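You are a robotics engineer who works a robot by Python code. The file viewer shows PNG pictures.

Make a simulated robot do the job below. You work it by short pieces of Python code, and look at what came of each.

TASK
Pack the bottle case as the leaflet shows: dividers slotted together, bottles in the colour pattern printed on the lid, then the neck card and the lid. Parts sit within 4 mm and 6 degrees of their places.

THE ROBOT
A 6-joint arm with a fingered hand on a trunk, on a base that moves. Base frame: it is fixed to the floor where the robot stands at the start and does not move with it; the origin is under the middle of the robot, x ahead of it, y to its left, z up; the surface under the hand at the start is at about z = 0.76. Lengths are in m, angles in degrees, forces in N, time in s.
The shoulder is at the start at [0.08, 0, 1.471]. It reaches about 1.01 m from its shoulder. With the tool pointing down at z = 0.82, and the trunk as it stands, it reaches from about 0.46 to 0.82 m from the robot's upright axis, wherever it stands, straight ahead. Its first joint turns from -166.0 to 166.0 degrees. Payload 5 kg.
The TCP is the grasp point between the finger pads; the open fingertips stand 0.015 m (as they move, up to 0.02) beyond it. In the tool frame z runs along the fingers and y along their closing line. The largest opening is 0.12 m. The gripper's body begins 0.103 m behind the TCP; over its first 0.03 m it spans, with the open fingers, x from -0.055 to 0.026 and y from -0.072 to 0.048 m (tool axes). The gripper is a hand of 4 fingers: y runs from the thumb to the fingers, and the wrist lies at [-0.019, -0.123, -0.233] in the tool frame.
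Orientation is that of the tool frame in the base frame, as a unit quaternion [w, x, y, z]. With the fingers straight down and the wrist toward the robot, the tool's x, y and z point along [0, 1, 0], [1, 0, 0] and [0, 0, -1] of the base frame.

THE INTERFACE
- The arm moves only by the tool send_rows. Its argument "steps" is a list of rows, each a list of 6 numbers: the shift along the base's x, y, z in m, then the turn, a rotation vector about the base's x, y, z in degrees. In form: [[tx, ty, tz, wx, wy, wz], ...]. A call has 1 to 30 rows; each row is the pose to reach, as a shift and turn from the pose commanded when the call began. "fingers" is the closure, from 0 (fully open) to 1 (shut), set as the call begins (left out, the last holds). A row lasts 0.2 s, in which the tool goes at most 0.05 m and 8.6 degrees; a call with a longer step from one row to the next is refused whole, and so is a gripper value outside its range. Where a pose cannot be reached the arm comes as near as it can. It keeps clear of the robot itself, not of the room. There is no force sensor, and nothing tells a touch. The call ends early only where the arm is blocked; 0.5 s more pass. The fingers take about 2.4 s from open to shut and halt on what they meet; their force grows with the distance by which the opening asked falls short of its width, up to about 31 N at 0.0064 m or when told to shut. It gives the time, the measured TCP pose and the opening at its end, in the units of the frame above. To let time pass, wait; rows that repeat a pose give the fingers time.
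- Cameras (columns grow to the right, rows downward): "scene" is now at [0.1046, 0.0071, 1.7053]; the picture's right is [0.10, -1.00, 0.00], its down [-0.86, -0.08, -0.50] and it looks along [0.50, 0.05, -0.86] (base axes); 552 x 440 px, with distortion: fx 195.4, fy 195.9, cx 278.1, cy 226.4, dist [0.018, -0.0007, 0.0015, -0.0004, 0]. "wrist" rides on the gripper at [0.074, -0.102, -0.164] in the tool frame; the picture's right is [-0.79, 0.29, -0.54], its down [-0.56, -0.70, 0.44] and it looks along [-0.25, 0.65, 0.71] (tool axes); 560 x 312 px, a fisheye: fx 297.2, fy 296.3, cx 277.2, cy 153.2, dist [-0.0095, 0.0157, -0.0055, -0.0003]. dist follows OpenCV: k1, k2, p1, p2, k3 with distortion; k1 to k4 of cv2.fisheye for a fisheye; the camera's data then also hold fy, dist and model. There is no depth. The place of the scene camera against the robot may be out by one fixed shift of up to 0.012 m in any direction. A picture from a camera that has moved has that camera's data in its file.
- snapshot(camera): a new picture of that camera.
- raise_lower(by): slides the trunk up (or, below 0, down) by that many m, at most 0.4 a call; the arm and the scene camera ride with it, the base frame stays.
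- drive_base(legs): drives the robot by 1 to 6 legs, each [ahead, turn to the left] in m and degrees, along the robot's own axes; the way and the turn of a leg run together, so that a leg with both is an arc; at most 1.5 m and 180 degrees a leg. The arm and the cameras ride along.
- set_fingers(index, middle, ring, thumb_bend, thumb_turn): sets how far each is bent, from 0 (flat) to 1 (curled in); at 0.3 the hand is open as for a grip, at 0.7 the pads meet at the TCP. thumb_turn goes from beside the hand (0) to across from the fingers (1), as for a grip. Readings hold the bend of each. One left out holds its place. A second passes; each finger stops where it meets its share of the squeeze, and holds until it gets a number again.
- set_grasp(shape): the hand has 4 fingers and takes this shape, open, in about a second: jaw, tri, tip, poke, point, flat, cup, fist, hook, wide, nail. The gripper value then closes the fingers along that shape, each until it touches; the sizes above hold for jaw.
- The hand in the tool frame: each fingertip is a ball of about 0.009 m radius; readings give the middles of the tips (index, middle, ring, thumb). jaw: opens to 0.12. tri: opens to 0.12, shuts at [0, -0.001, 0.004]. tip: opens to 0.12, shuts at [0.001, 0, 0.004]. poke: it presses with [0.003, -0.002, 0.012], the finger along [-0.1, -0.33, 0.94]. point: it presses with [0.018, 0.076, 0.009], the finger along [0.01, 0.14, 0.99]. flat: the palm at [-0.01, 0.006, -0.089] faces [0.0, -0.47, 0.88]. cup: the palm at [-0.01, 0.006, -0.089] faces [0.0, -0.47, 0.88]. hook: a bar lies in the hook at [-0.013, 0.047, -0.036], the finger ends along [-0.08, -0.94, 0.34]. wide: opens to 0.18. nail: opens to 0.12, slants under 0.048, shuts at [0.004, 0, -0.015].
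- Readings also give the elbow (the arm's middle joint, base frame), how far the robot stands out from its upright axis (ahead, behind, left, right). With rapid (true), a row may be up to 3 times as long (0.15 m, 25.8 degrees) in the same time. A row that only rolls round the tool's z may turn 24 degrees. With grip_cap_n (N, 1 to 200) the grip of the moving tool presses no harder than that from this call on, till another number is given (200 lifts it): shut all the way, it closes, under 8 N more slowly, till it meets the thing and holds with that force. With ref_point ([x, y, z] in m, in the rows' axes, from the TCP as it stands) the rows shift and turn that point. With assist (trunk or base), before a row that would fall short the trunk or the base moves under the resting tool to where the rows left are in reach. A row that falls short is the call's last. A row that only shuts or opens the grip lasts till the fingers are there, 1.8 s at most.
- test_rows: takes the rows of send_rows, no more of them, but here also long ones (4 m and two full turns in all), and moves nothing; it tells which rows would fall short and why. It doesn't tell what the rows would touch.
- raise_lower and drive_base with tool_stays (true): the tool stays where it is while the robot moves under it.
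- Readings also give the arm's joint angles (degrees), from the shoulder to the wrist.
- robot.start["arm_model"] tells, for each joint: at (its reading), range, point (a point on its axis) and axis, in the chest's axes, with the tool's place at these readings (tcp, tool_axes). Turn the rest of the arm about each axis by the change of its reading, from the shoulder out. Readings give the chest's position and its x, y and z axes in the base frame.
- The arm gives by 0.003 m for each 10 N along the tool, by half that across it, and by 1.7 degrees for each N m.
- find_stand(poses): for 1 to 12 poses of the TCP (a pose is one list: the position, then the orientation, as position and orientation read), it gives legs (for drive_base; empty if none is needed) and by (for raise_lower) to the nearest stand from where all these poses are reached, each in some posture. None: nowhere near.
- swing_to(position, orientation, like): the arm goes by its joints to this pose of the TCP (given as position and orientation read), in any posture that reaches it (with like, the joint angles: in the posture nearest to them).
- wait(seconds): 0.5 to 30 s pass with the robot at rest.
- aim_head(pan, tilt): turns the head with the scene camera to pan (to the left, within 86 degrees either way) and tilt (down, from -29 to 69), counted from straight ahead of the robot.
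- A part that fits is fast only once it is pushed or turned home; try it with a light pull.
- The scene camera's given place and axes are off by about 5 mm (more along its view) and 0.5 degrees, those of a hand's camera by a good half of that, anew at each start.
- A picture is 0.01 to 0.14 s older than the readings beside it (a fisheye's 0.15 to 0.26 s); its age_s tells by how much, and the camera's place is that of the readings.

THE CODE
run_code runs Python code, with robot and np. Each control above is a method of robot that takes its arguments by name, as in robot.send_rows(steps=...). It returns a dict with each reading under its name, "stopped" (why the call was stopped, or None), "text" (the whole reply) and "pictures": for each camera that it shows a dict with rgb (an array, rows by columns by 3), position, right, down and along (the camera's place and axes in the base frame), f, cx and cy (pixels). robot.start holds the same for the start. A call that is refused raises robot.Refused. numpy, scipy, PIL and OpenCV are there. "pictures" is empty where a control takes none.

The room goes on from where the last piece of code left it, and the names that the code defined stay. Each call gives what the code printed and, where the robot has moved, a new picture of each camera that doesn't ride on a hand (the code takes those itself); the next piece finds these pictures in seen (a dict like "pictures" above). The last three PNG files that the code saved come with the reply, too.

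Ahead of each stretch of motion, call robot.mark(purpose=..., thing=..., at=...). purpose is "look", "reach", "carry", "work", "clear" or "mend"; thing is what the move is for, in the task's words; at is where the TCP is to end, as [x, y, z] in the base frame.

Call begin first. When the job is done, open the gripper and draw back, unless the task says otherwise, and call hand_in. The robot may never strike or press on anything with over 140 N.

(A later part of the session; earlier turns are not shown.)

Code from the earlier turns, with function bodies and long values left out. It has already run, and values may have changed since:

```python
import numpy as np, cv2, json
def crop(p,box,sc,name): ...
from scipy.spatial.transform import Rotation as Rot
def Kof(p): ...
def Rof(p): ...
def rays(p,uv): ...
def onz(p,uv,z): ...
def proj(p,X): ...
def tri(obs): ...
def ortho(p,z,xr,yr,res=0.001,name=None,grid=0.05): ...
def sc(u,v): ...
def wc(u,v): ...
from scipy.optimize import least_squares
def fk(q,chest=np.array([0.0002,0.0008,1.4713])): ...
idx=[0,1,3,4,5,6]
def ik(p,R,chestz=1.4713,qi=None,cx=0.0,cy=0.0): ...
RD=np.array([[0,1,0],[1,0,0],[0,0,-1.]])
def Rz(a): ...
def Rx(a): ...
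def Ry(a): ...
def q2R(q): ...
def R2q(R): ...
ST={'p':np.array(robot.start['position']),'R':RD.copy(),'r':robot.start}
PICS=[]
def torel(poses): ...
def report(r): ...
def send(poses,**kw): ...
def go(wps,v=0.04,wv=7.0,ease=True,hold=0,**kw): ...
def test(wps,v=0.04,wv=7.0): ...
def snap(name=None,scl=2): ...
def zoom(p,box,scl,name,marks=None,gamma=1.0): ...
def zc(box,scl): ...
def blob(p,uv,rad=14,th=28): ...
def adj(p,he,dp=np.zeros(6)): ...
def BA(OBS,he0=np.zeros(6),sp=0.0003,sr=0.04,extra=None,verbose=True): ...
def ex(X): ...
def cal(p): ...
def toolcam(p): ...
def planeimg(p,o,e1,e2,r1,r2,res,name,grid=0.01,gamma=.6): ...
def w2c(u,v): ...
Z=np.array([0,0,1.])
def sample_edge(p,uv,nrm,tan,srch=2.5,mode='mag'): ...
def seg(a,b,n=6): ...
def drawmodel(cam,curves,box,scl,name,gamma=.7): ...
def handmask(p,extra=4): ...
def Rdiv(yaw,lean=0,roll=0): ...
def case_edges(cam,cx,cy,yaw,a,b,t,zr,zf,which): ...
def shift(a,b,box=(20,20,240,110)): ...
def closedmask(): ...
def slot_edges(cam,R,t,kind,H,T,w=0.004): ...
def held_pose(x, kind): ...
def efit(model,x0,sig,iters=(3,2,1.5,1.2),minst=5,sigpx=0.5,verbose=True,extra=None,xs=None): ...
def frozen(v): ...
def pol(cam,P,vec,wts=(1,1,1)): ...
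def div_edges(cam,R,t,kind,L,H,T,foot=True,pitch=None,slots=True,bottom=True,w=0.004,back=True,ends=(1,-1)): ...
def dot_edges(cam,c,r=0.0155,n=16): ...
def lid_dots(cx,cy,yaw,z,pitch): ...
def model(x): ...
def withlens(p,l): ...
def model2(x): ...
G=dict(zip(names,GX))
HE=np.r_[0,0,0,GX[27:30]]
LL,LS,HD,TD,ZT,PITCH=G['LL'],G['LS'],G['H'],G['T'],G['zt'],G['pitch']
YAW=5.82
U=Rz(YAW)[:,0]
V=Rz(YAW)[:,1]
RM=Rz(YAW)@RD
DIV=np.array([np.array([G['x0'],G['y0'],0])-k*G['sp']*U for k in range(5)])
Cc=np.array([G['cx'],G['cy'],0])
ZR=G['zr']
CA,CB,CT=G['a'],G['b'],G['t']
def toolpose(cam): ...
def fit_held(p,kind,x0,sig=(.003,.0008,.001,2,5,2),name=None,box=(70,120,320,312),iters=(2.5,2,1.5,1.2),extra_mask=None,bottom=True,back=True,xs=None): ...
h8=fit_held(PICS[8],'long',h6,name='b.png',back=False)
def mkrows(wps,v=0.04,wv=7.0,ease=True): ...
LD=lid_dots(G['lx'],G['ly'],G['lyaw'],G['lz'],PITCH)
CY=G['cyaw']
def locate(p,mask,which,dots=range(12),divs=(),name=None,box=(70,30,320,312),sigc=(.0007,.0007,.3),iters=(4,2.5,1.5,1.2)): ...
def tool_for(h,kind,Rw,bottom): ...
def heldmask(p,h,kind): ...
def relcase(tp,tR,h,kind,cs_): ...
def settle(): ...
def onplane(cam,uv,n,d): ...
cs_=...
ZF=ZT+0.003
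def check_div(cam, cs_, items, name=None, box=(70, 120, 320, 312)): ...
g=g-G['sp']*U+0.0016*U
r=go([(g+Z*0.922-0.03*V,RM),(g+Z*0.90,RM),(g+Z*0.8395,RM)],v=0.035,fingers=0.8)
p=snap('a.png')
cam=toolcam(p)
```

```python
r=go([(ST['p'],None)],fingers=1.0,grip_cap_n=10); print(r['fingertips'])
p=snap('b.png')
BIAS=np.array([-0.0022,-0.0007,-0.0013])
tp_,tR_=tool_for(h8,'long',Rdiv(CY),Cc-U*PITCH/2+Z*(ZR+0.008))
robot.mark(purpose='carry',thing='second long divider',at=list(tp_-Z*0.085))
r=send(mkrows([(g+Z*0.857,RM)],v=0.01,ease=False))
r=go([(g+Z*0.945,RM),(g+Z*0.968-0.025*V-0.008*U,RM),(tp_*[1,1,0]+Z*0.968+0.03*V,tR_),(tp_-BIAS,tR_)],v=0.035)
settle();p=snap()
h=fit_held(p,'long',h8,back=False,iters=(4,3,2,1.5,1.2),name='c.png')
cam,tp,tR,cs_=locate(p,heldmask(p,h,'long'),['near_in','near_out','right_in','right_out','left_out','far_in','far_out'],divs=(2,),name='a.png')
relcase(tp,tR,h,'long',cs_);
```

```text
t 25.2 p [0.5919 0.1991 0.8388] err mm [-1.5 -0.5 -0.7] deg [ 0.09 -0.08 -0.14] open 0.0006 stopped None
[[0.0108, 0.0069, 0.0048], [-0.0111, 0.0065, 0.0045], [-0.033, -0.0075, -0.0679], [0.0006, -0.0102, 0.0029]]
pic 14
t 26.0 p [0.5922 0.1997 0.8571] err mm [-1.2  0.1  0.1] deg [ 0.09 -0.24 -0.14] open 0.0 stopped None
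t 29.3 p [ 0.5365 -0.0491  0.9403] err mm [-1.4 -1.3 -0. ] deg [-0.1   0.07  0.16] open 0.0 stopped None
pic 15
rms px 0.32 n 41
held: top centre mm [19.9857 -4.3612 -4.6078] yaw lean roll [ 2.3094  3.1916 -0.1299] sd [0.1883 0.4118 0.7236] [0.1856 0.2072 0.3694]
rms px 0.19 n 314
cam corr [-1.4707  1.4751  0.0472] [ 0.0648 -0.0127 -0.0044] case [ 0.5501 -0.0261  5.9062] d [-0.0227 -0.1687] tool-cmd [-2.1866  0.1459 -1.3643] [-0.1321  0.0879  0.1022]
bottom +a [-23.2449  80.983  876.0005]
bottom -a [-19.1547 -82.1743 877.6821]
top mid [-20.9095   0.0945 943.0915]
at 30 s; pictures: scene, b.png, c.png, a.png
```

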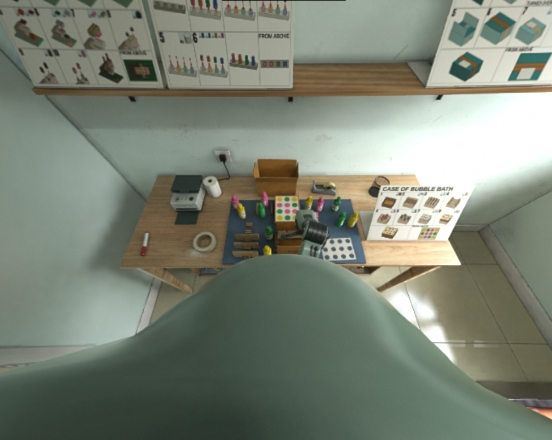

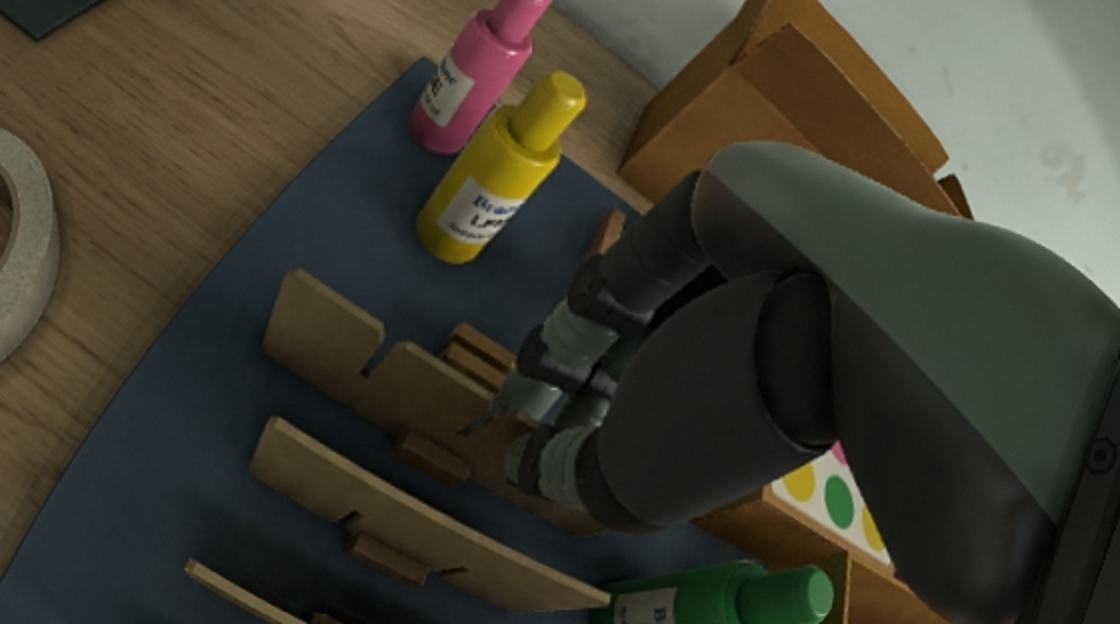

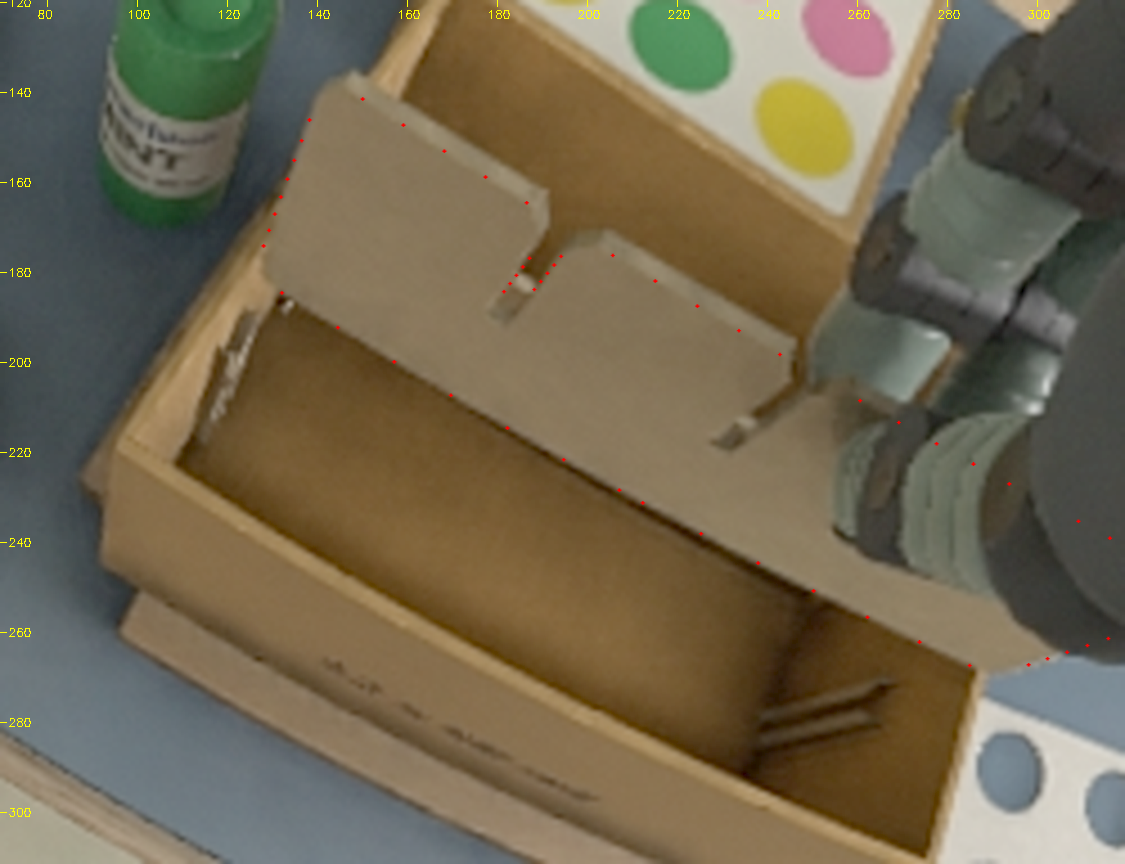

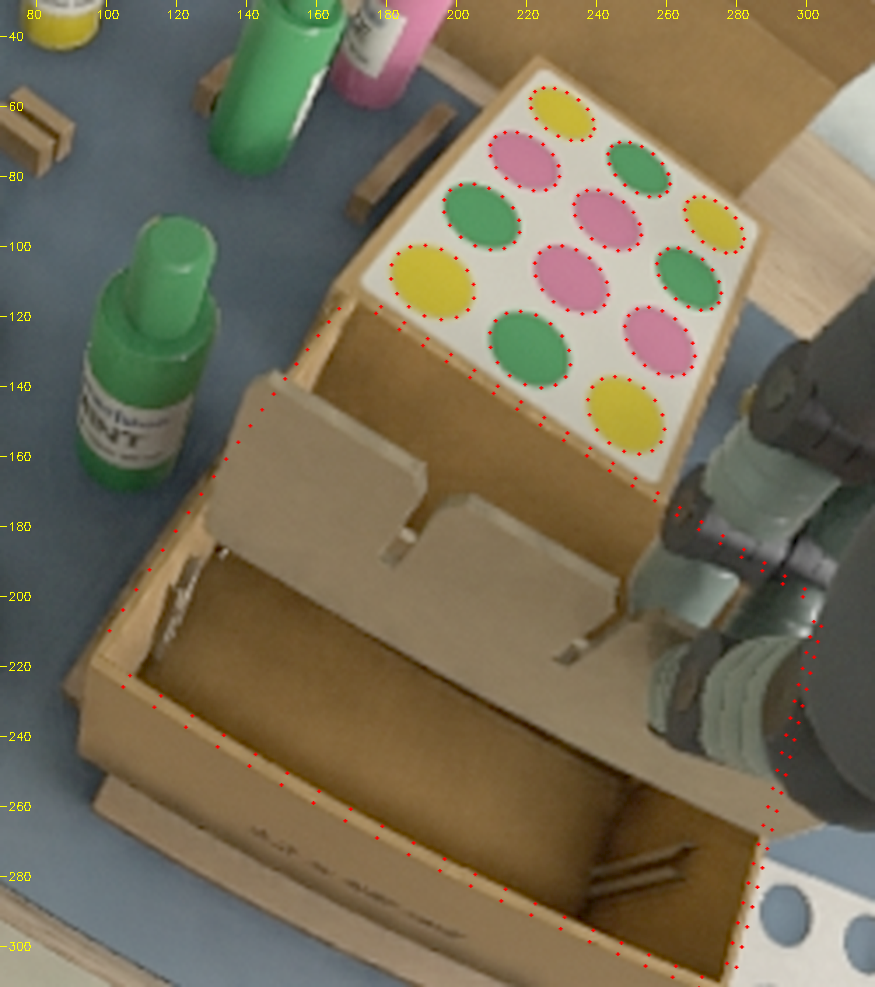

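```python
print(ST['r']['fingertips'])
h=fit_held(p,'long',h,back=True,sig=(.003,.0008,.002,2,5,2),name='c.png')
relcase(tp,tR,h,'long',cs_);
Rh,th=held_pose(h,'long')
planeimg(toolcam(p),th+Rh[:,1]*TD/2,-Rh[:,0],-Rh[:,2],(-.095,.095),(-.08,.01),.00017,'b.png');
Rh,th=held_pose(h8,'long')
planeimg(toolcam(PICS[10]),th+Rh[:,1]*TD/2,-Rh[:,0],-Rh[:,2],(-.095,.095),(-.08,.01),.00017,'a.png');
```

```text
[[0.0103, 0.0057, 0.0054], [-0.0109, 0.0075, 0.0049], [-0.0321, -0.0042, -0.078], [-0.0003, -0.01, 0.0029]]
rms px 0.30 n 51
held: top centre mm [19.9928 -4.1544 -4.406 ] yaw lean roll [ 2.3404  3.3052 -0.1244] sd [0.179  0.3842 0.6487] [0.1776 0.194  0.3381]
bottom +a [-23.2032  80.9789 875.8093]
bottom -a [-19.0256 -82.1762 877.4929]
top mid [-20.6926   0.0958 942.9006]
at 30 s; pictures: c.png, b.png, a.png
```

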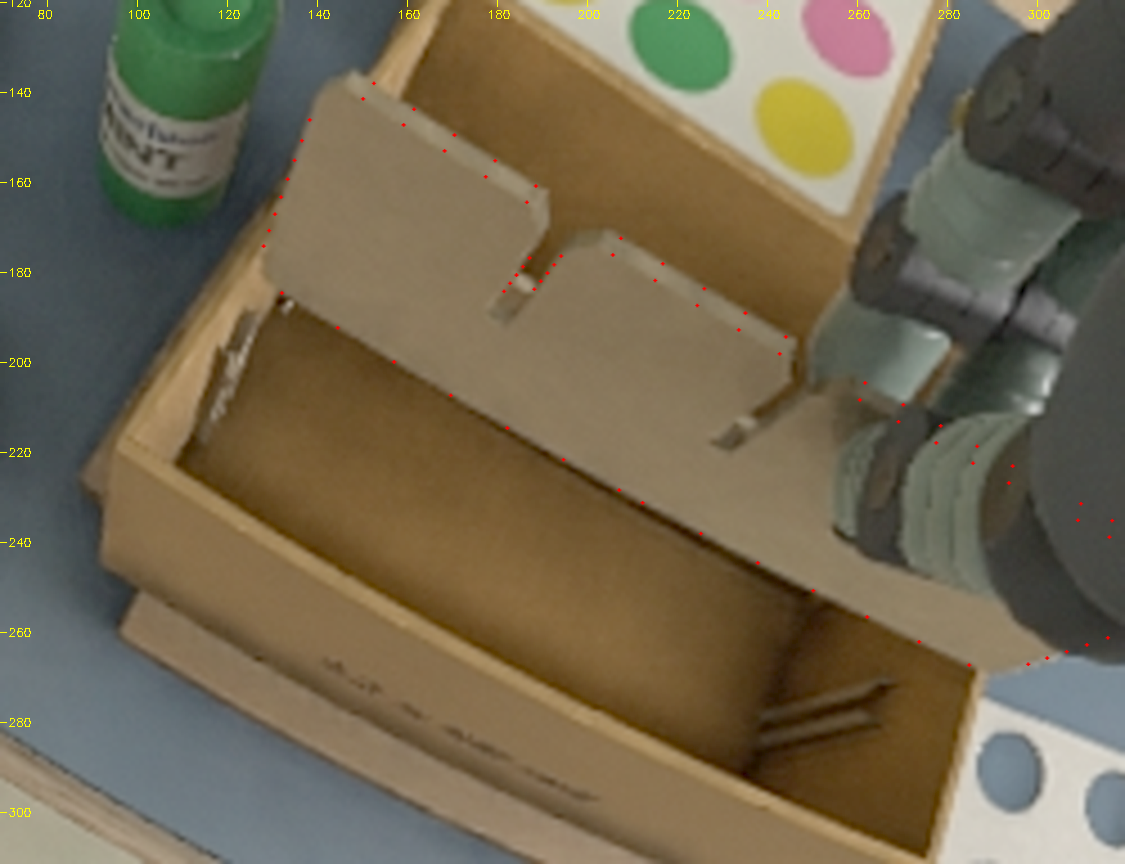

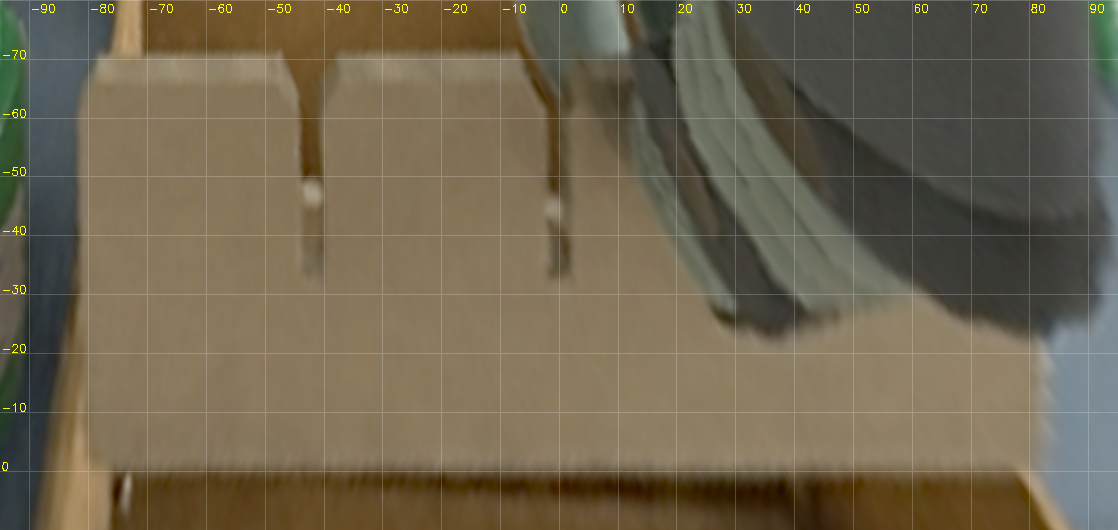

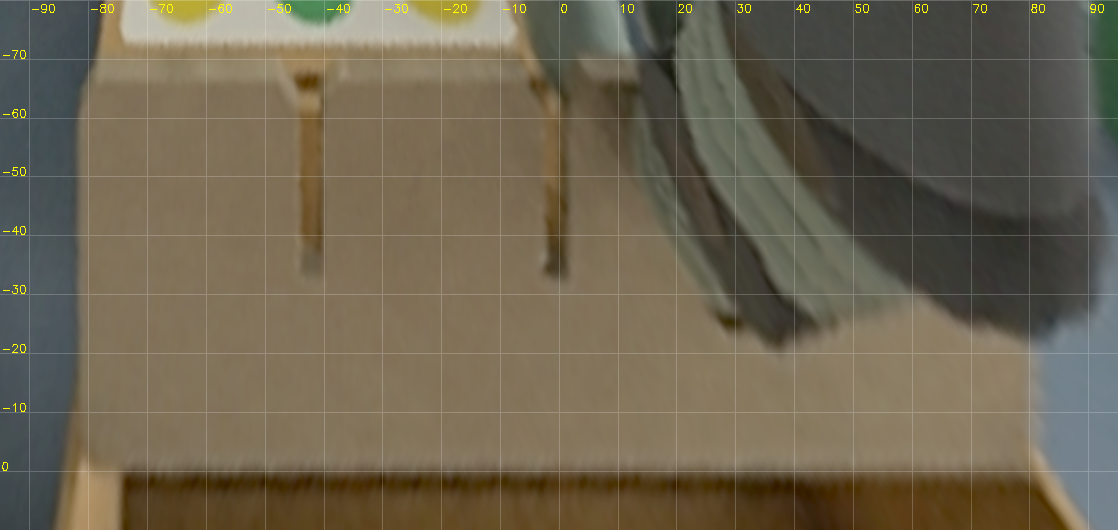

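```python
def corrected(tp,tR,h,kind,Rw,bottom):
    dp,dR=tool_for(h,kind,Rw,bottom)
    return ST['p']+(dp-tp),dR@tR.T@ST['R']
def cpos(u,v,z,cs__=None):
    cs__=cs_ if cs__ is None else cs__
    return np.array([cs__[0],cs__[1],z])+Rz(cs__[2])@np.array([u,v,0])
pb,Rb=corrected(tp,tR,h,'long',Rdiv(cs_[2]),cpos(-PITCH/2,0.0003,0.874))
robot.mark(purpose='carry',thing='second long divider',at=list(pb-Z*0.087))
ps=[(pb,Rb)]+[(pb-Z*d,Rb) for d in (0.004,0.009,0.016,0.023,0.029,0.035,0.042,0.052,0.063,0.074,0.082,0.086,0.087)]
r=send(ps)
settle();p=snap('a.png')
h2=fit_held(p,'long',h,back=True,bottom=False,sig=(.001,.001,.002,2,.5,2))
```

```text
t 32.9 p [ 0.5366 -0.0497  0.8507] err mm [-0.5 -1.9  0.2] deg [-0.19 -0.09  0.19] open 0.0 stopped None
pic 16
rms px 0.38 n 37
held: top centre mm [19.9636 -7.313  -9.983 ] yaw lean roll [ 3.3936  3.598  -1.5443] sd [0.3567 1.1227 1.8365] [0.6959 0.6107 1.081 ]
at 33 s; pictures: scene, a.png
```

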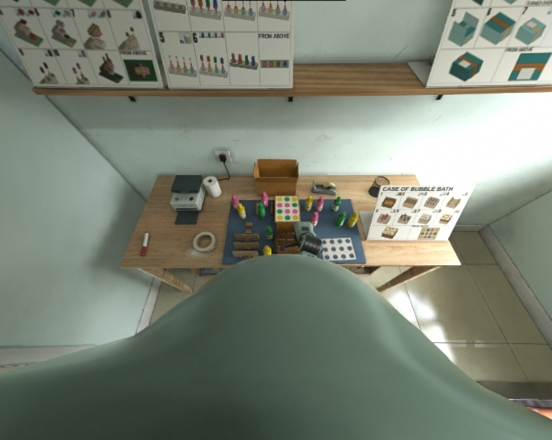

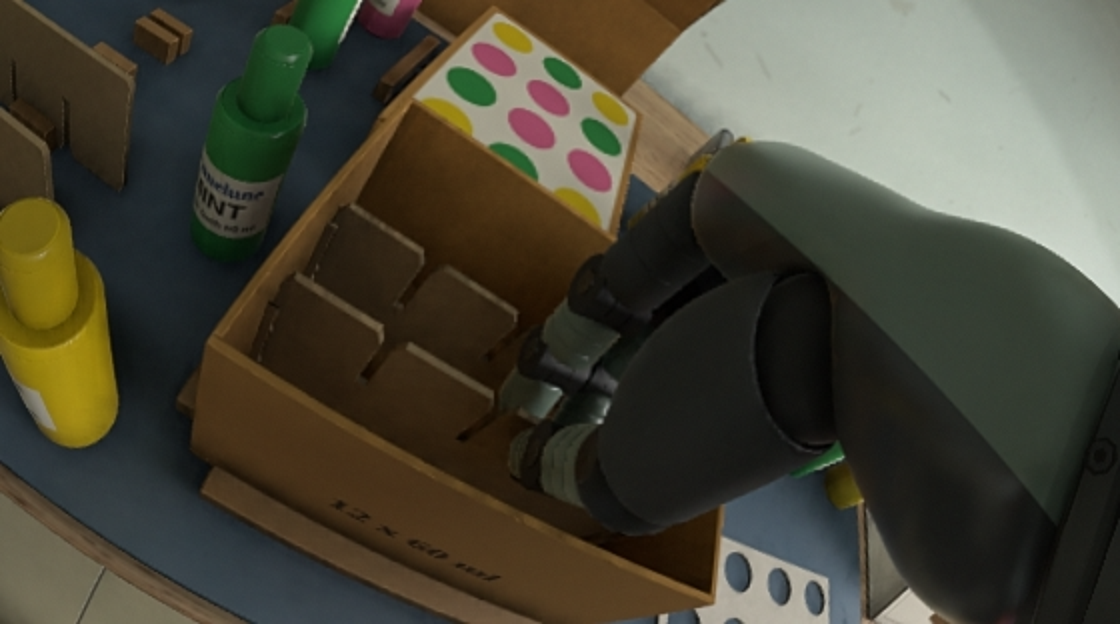

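```python
robot.mark(purpose='clear',thing='second long divider',at=list(ST['p']+Z*0.07))
r=go([(ST['p'],None)],fingers=0.94); print(r['fingertips'])
r=go([(ST['p']+Z*0.03,None),(ST['p']+Z*0.07+0.01*V,RM)],v=0.03)
settle();p=snap('a.png')
cam,tp,tR,cs_=locate(p,closedmask(),['near_in','near_out','right_in','right_out','left_out','far_in','far_out'],divs=(2,))
check_div(cam,cs_,[('long',PITCH/2),('long',-PITCH/2)],'b.png')
for cz in (1.4713,1.53,1.56):
  for yaw in (95.8,-84.2):
    for v in (-.042,.042):
      for z in (0.85,0.945,0.97):
        R=Rz(yaw)@RD@Rx(-3)
        q,e,P=ik(cpos(0,v,z),R,cz); print(cz,yaw,v,z,np.round(q[idx]),round(e,3))
print(np.degrees(Rot.from_matrix(RM.T@Rb).as_rotvec()))
```

```text
t 34.9 p [ 0.5368 -0.0497  0.8508] err mm [-0.3 -1.9  0.3] deg [-0.35 -0.09  0.18] open 0.0071 stopped None
[[0.0124, 0.0137, 0.0049], [-0.0109, 0.0125, 0.0047], [-0.0329, -0.0093, -0.0669], [0.0003, -0.0139, 0.0027]]
t 36.2 p [ 0.5337 -0.0396  0.92  ] err mm [-2.4 -1.8 -0.5] deg [ 0.02 -0.32 -0.23] open 0.0071 stopped None
pic 17
rms px 0.20 n 325
cam corr [ 0.1352  1.1917 -0.5821] [ 0.0408  0.0615 -0.0222] case [ 0.5504 -0.0266  5.8631] d [ 0.265 -0.668] tool-cmd [-2.0849 -0.9038 -2.401 ] [ 0.0642 -0.1863 -0.1109]
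rms px 0.10 n 64
[[ 0.01  0.    1.15 -0.3 ]
 [ 0.03 -0.    1.36 -0.34]]
1.4713 95.8 -0.042 0.85 [  22.   25.   64.   37. -107. -112.] 0.0
1.4713 95.8 -0.042 0.945 [  22.   23.   81.   41. -115. -101.] 0.094
1.4713 95.8 -0.042 0.97 [  22.   23.   86.   43. -115.  -98.] 0.157
1.4713 95.8 0.042 0.85 [  13.   19.   73.   39. -104. -103.] 0.0
1.4713 95.8 0.042 0.945 [  13.   20.   88.   43. -115.  -92.] 0.018
1.4713 95.8 0.042 0.97 [  13.   19.   92.   44. -115.  -89.] 0.078
1.4713 -84.2 -0.042 0.85 [ -8.   9.  87. -40. -97.  88.] 0.0
1.4713 -84.2 -0.042 0.945 [  -8.   11.  101.  -43. -108.   77.] 0.0
1.4713 -84.2 -0.042 0.97 [  -8.   12.  104.  -44. -111.   74.] 0.0
1.4713 -84.2 0.042 0.85 [ -19.   11.   85.  -40. -103.   96.] 0.0
1.4713 -84.2 0.042 0.945 [ -19.   13.   99.  -44. -115.   85.] 0.0
1.4713 -84.2 0.042 0.97 [ -19.   12.  103.  -45. -115.   82.] 0.044
1.53 95.8 -0.042 0.85 [  22.   28.   50.   35.  -97. -119.] 0.0
1.53 95.8 -0.042 0.945 [  22.   24.   71.   38. -112. -108.] 0.0
1.53 95.8 -0.042 0.97 [  22.   25.   75.   39. -115. -105.] 0.0
1.53 95.8 0.042 0.85 [  13.   21.   61.   38.  -95. -110.] 0.0
1.53 95.8 0.042 0.945 [  13.   19.   79.   40. -109.  -99.] 0.0
1.53 95.8 0.042 0.97 [  13.   20.   83.   41. -112.  -96.] 0.0
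1.53 -84.2 -0.042 0.85 [ -8.  10.  76. -40. -89.  94.] 0.0
1.53 -84.2 -0.042 0.945 [  -8.   10.   93.  -41. -101.   84.] 0.0
1.53 -84.2 -0.042 0.97 [  -8.   10.   96.  -41. -104.   81.] 0.0
1.53 -84.2 0.042 0.85 [-19.  12.  74. -39. -95. 103.] 0.0
1.53 -84.2 0.042 0.945 [ -19.   11.   91.  -41. -108.   92.] 0.0
1.53 -84.2 0.042 0.97 [ -19.   12.   94.  -42. -111.   89.] 0.0
1.56 95.8 -0.042 0.85 [  22.   30.   39.   35.  -91. -123.] 0.0
1.56 95.8 -0.042 0.945 [  22.   25.   66.   37. -108. -111.] 0.0
1.56 95.8 -0.042 0.97 [  22.   25.   70.   38. -111. -108.] 0.0
1.56 95.8 0.042 0.85 [  13.   23.   52.   37.  -90. -114.] 0.0
1.56 95.8 0.042 0.945 [  13.   19.   74.   39. -105. -102.] 0.0
1.56 95.8 0.042 0.97 [  13.   19.   79.   40. -108. -100.] 0.0
1.56 -84.2 -0.042 0.85 [ -8.  11.  70. -40. -85.  98.] 0.0
1.56 -84.2 -0.042 0.945 [ -8.   9.  88. -40. -97.  87.] 0.0
1.56 -84.2 -0.042 0.97 [  -8.   10.   92.  -41. -101.   84.] 0.0
1.56 -84.2 0.042 0.85 [-19.  13.  67. -39. -91. 106.] 0.0
1.56 -84.2 0.042 0.945 [ -19.   11.   86.  -40. -104.   95.] 0.0
1.56 -84.2 0.042 0.97 [ -19.   11.   90.  -41. -107.   93.] 0.0
[-3.4026 -0.0697  2.3632]
at 37 s; pictures: scene, a.png, b.png
```

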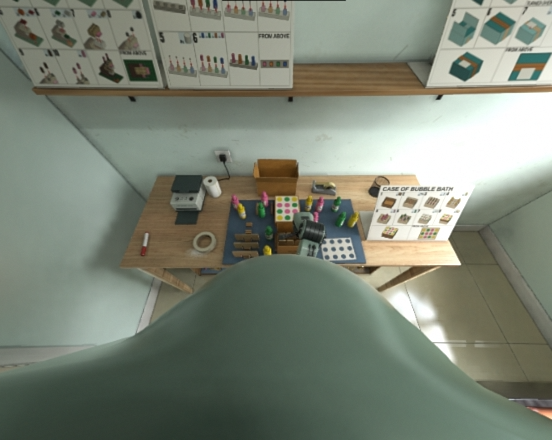

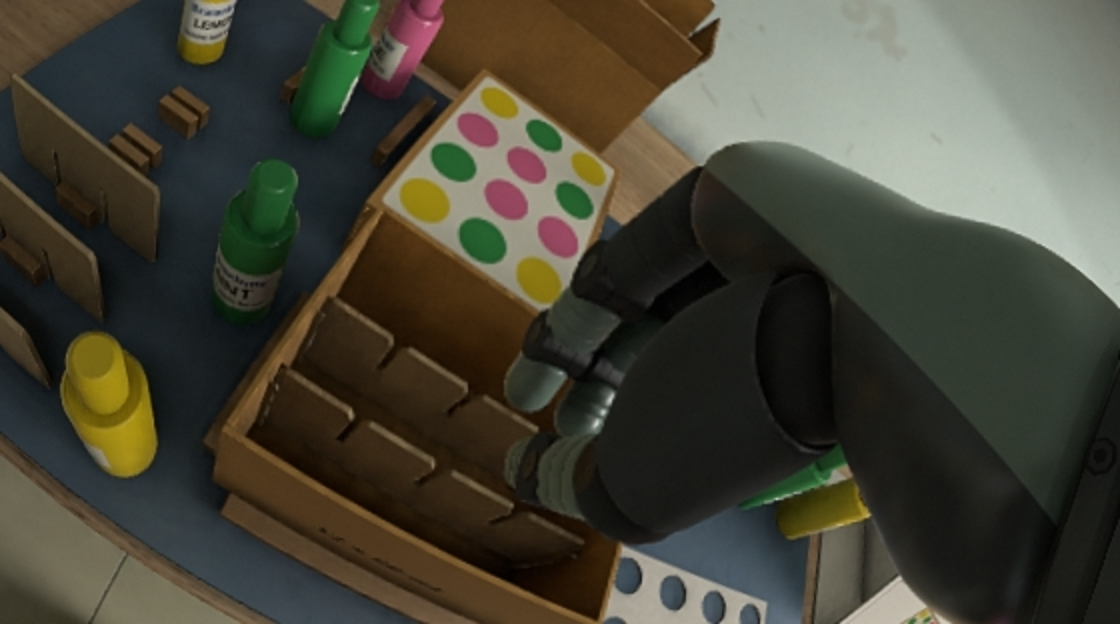

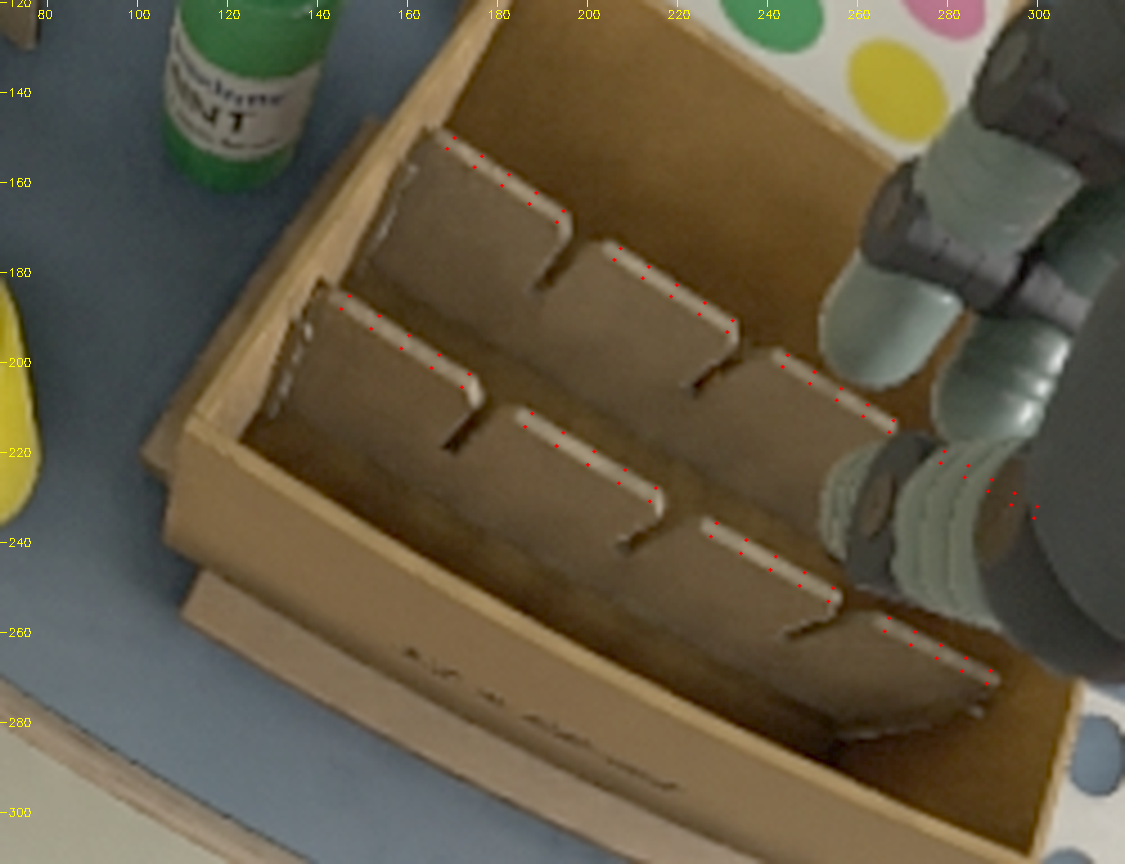

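```python
Cc[:2]=cs_[:2]; CY=cs_[2]; ZF=ZT+0.004
GOFF=np.array([0.0036,0.0018,0])
g=DIV[2]+GOFF
robot.mark(purpose='reach',thing='short divider',at=list(g+Z*0.839))
r=robot.raise_lower(by=0.04); ST['r']=r; print(r['position'],r['chest position']); ST['p']=ST['p']+Z*0.04
r=go([(g+Z*0.935-0.03*V,RM),(g+Z*0.90,RM),(g+Z*0.839,RM)],v=0.04,fingers=0.8)
p=snap('a.png')
```

```text
[0.5341, -0.0387, 0.9585] [-0.001, 0.0006, 1.511]
t 40.2 p [0.5453 0.2157 0.8367] err mm [-0.3 -0.5 -2.3] deg [ 0.09 -0.24 -0.23] open 0.0231 stopped None
pic 18
at 40 s; pictures: scene, a.png
```

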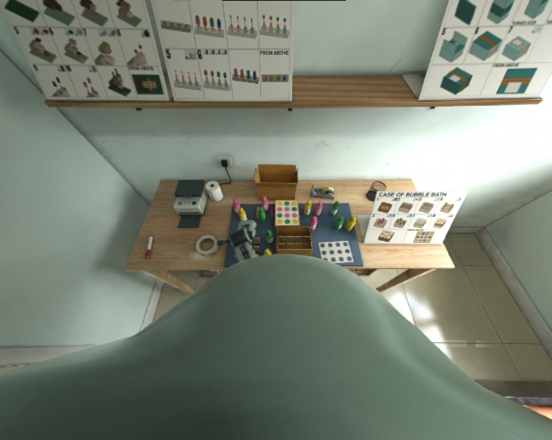

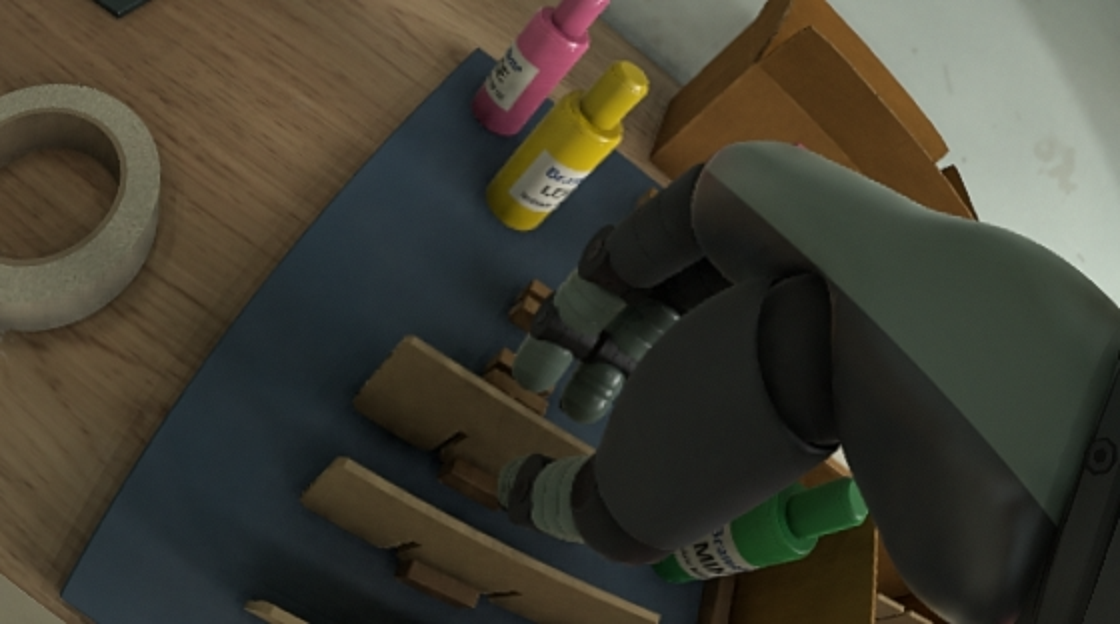

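```python
r=go([(ST['p'],None)],fingers=1.0,grip_cap_n=10); print(r['fingertips'])
p=snap()
hs0=fit_held(p,'short',[0.0,-0.004,-0.0055,0,0,0],sig=(.003,.002,.002,1,1,.5),iters=(3,2,1.5,1.2),name='b.png')
hs=np.r_[hs0[:3],1.5,3.1,-0.3]
def carry_short(g,v,hs):
    tp_,tR_=tool_for(hs,'short',Rdiv(CY-90),cpos(0,v,ZR+0.009))
    robot.mark(purpose='carry',thing='short divider',at=list(tp_-Z*0.085))
    send(mkrows([(g+Z*0.857,RM)],v=0.01,ease=False))
    wps=[(g+Z*0.94,Rz(-8)@RM),(g+Z*0.968-0.03*V+0.01*U,Rz(-20)@RM),(tp_*[1,1,0]+Z*0.965+0.025*V,Rz(8)@tR_),(tp_-BIAS,tR_)]
    return wps
wps=carry_short(g,-PITCH,hs)
test(wps)
```

```text
t 41.9 p [0.5452 0.2157 0.8367] err mm [-0.4 -0.5 -2.3] deg [ 0.09 -0.24 -0.23] open 0.0 stopped None
[[0.011, 0.007, 0.0055], [-0.0107, 0.0064, 0.0052], [-0.0332, -0.0084, -0.072], [0.0, -0.0107, 0.0029]]
pic 19
rms px 0.32 n 36
held: top centre mm [-1.263  -3.3932 -4.9914] yaw lean roll [-0.9587  0.2698  0.1161] sd [0.2338 0.7542 1.2122] [0.2347 0.2773 0.3606]
t 42.7 p [0.5444 0.2154 0.8556] err mm [-1.2 -0.8 -1.4] deg [-0.01  0.16 -0.14] open 0.0 stopped None
every row is in reach
fingertips at the last pose, as now bent (base frame): [[0.568, -0.078, 0.937], [0.546, -0.079, 0.937], [0.523, -0.064, 1.018], [0.556, -0.061, 0.938]]
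at 43 s; pictures: scene, b.png
```

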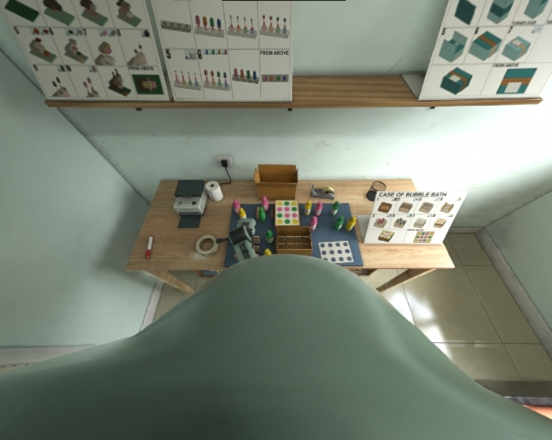

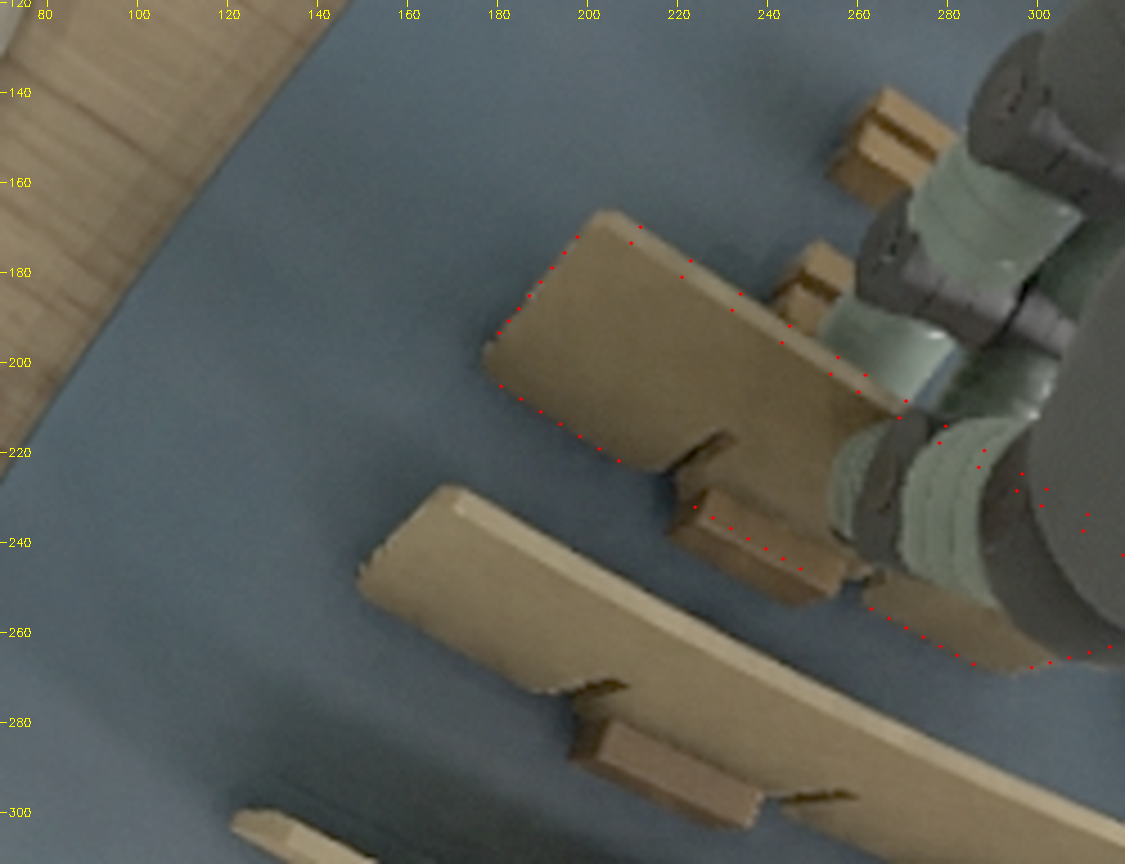

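```python
r=go(wps,v=0.035,wv=7.5)
settle();p=snap('a.png')
h=fit_held(p,'short',hs,back=True,iters=(4,3,2,1.5,1.2),name='b.png')
```

```text
t 46.3 p [ 0.5571 -0.0715  0.9413] err mm [-1.3 -0.4 -1.7] deg [-0.1  -0.07  0.12] open 0.0 stopped None
pic 20
rms px 0.22 n 38
held: top centre mm [-1.4415 -3.3582 -5.4533] yaw lean roll [-0.3972  4.6993  0.5268] sd [0.275  0.4796 0.7409] [0.2358 0.2448 0.4412]
at 47 s; pictures: scene, a.png, b.png
```

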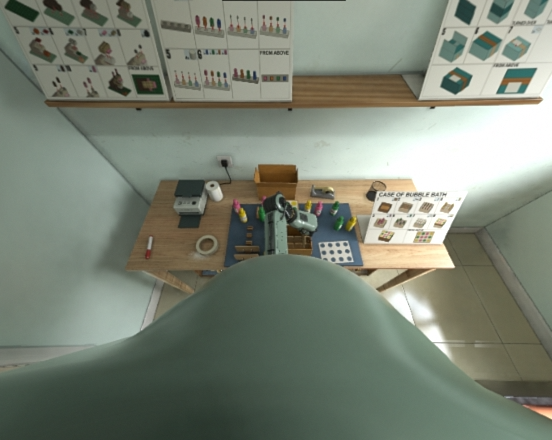

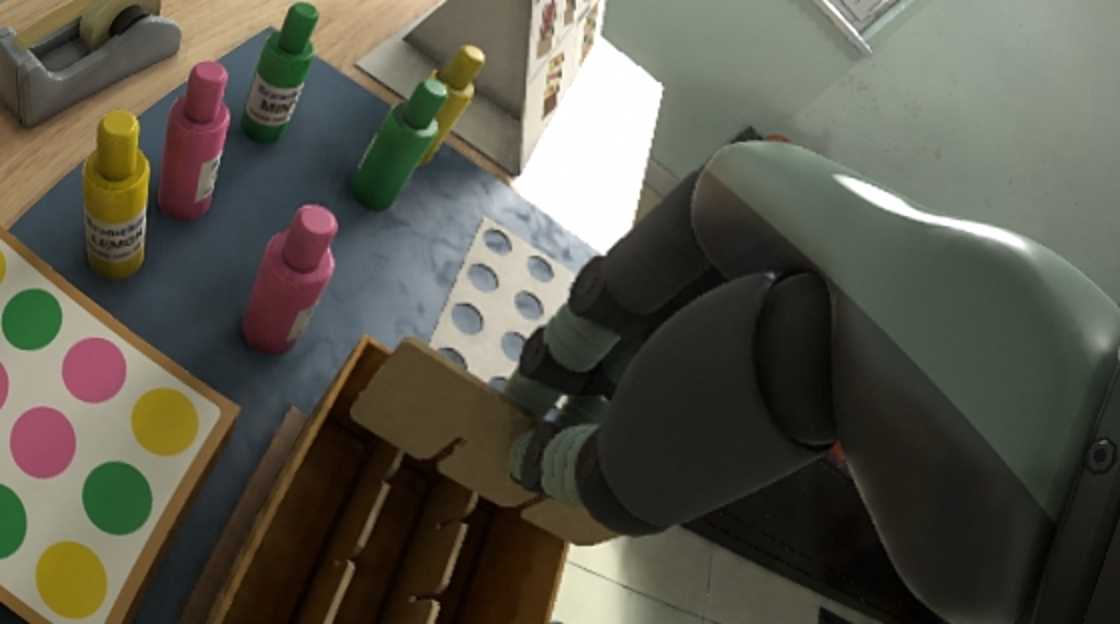

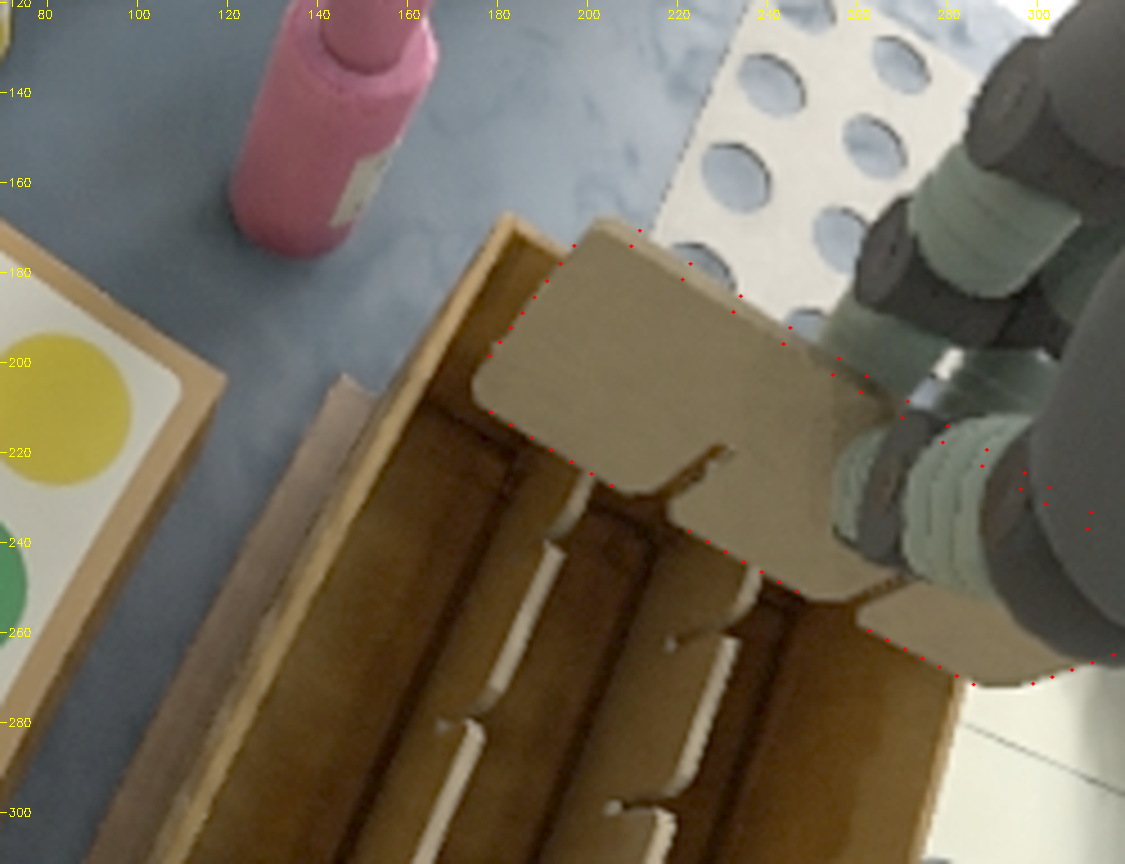

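```python
CAMOFF=np.zeros(3)  # extra camera mount offset in the tool frame, used as a start value
def locate(p,mask,which,dots=range(12),divs=(),inner=(),name=None,box=(0,140,320,312),sigc=(.0007,.0007,.3),iters=(4,2.5,1.5,1.2),init=None,sp=.002):
    raw=dict(p); raw['mask']=mask
    def model(x):
        cam=adj(raw,HE,x[:6]); E=case_edges(cam,x[6],x[7],x[8],CA,CB,CT,ZR,0.779,which) if which else []
        E+=[dot_edges(cam,LD[k],G['rd']) for k in dots]
        for k in divs: E+=div_edges(cam,Rdiv(YAW),DIV[k]+Z*ZT,'long' if k<2 else 'short',LL if k<2 else LS,HD,TD)
        for kind,off in inner:
            R=Rdiv(x[8]) if kind=='long' else Rdiv(x[8]+90); t=cpos(off,0,ZF,x[6:9]) if kind=='long' else cpos(0,off,ZF,x[6:9])
            L=LL if kind=='long' else LS; cuts=[-L/2+.006,-PITCH-.007,-PITCH+.007,-.007,.007,PITCH-.007,PITCH+.007,L/2-.006] if kind=='long' else [-L/2+.006,-.026,-.016,.016,.026,L/2-.006]
            for i in range(0,len(cuts),2):
                for f in (1,-1):
                    P=seg((cuts[i],f*TD/2,HD),(cuts[i+1],f*TD/2,HD),5)@R.T+t; E.append((cam,P,pol(cam,P,R@np.array([0,-f,0.]))))
        return E
    x0=np.r_[p['cR']@CAMOFF,0,0,0,Cc[0],Cc[1],CY]; xs=x0.copy()
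    if init is not None:
        P=np.array([a for a,b in init]);uv=np.array([b for a,b in init])
        xs[:6]=least_squares(lambda d:np.r_[(proj(adj(raw,HE,d),P)-uv).ravel(),d[:3]/.005,d[3:]/.002],np.zeros(6),x_scale=.001).x
    x,sd,res=efit(model,x0,[sp]*3+[.002]*3+list(sigc),iters=iters,xs=xs)
    cam=adj(raw,HE,x[:6]); tp,tR=toolpose(cam)
    print('cam corr',x[:3]*1000,np.degrees(x[3:6]),'case',x[6:],'d',(x[6:8]-Cc[:2])*1000,'tool-cmd',(tp-p['cp'])*1000,np.degrees(Rot.from_matrix(tR@p['cR'].T).as_rotvec()))
    if name: drawmodel(cam,[e[1] for e in model(x)],box,3.5,name,gamma=.6)
    return cam,tp,tR,x[6:]
init=[(LD[11],wc(165,422)),(LD[10],wc(117,497)),(LD[9],wc(70,579)),(LD[8],wc(94,370)),(LD[7],wc(42,441)),(LD[5],wc(31,319))]
cam,tp,tR,cs_=locate(p,heldmask(p,h,'short'),['far_in','far_out','right_in','right_out','near_in','near_out'],dots=(5,7,8,9,10,11),inner=[('long',PITCH/2),('long',-PITCH/2)],name='a.png',init=init,sp=.004,iters=(2.5,1.5,1.2))
relcase(tp,tR,h,'short',cs_);
planeimg(cam,cpos(0,0,ZF+HD),-V,-U,(-.03,.09),(-.07,.07),.00017,'b.png');
```

```text
rms px 0.24 n 167
cam corr [-3.8956 -1.4065 -0.7039] [-0.0286  0.3317  0.1475] case [ 0.5506 -0.0265  5.8499] d [0.1507 0.0984] tool-cmd [-6.1025 -2.1519 -2.0192] [-0.1654  0.1958  0.2322]
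bottom +a [ 55.0097 -43.0702 878.945 ]
bottom -a [-66.0271 -39.48   881.1508]
top mid [ -4.3523 -42.9775 946.2704]
at 47 s; pictures: a.png, b.png
```

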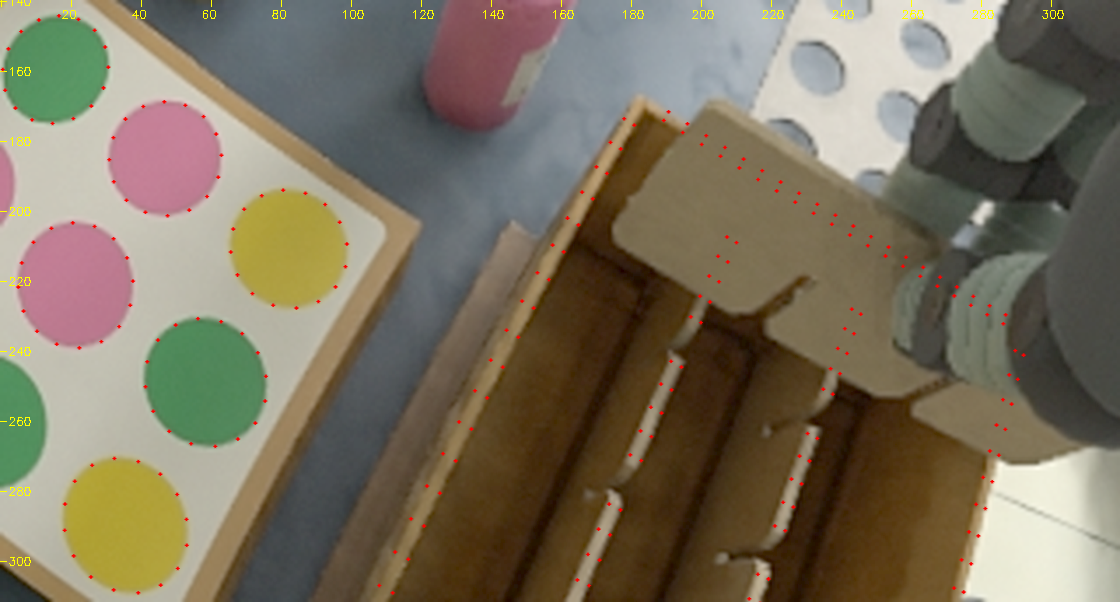

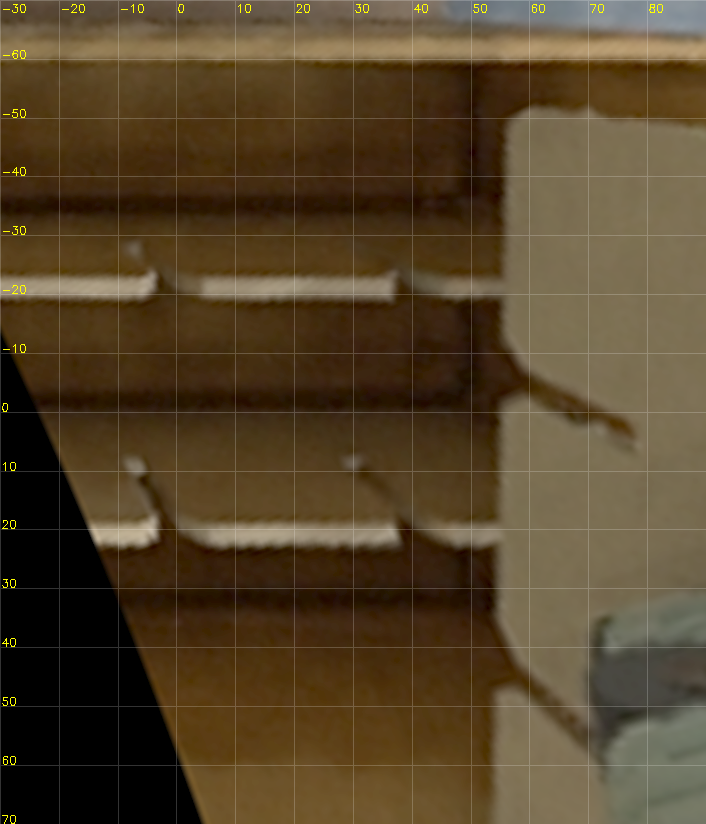

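```python
CAMOFF=p['cR'].T@np.array([-0.0039,-0.0010,-0.0005])
pb,Rb=corrected(tp,tR,h,'short',Rdiv(cs_[2]-90),cpos(0,-0.0416,0.8745))
r=go([(pb,Rb)],v=0.008)
settle();p=snap()
h=fit_held(p,'short',h,back=True)
WH=['far_in','far_out','right_in','right_out','near_in','near_out']; INL=[('long',PITCH/2),('long',-PITCH/2)]
cam,tp,tR,cs_=locate(p,heldmask(p,h,'short'),WH,dots=(5,7,8,9,10,11),inner=INL,name='a.png',sp=.002)
relcase(tp,tR,h,'short',cs_);
```

```text
t 47.8 p [ 0.5611 -0.0703  0.9357] err mm [-1.7 -1.  -1.9] deg [-0.1   0.28 -0.08] open 0.0 stopped None
pic 21
rms px 0.15 n 37
held: top centre mm [-1.3363 -3.4514 -5.5636] yaw lean roll [-0.3923  4.6635  0.61  ] sd [0.275  0.4687 0.7069] [0.2349 0.2421 0.464 ]
rms px 0.23 n 158
cam corr [-3.3099 -1.7559  0.6184] [-0.0183  0.3961  0.0252] case [ 0.5506 -0.0265  5.8784] d [0.1502 0.0155] tool-cmd [-5.6702 -2.7389 -1.5867] [-0.0528  0.43   -0.0917]
bottom +a [ 60.7068 -42.2873 874.7317]
bottom -a [-60.3995 -41.5556 875.3723]
top mid [  0.5034 -42.0487 941.3054]
at 48 s; pictures: scene, a.png
```

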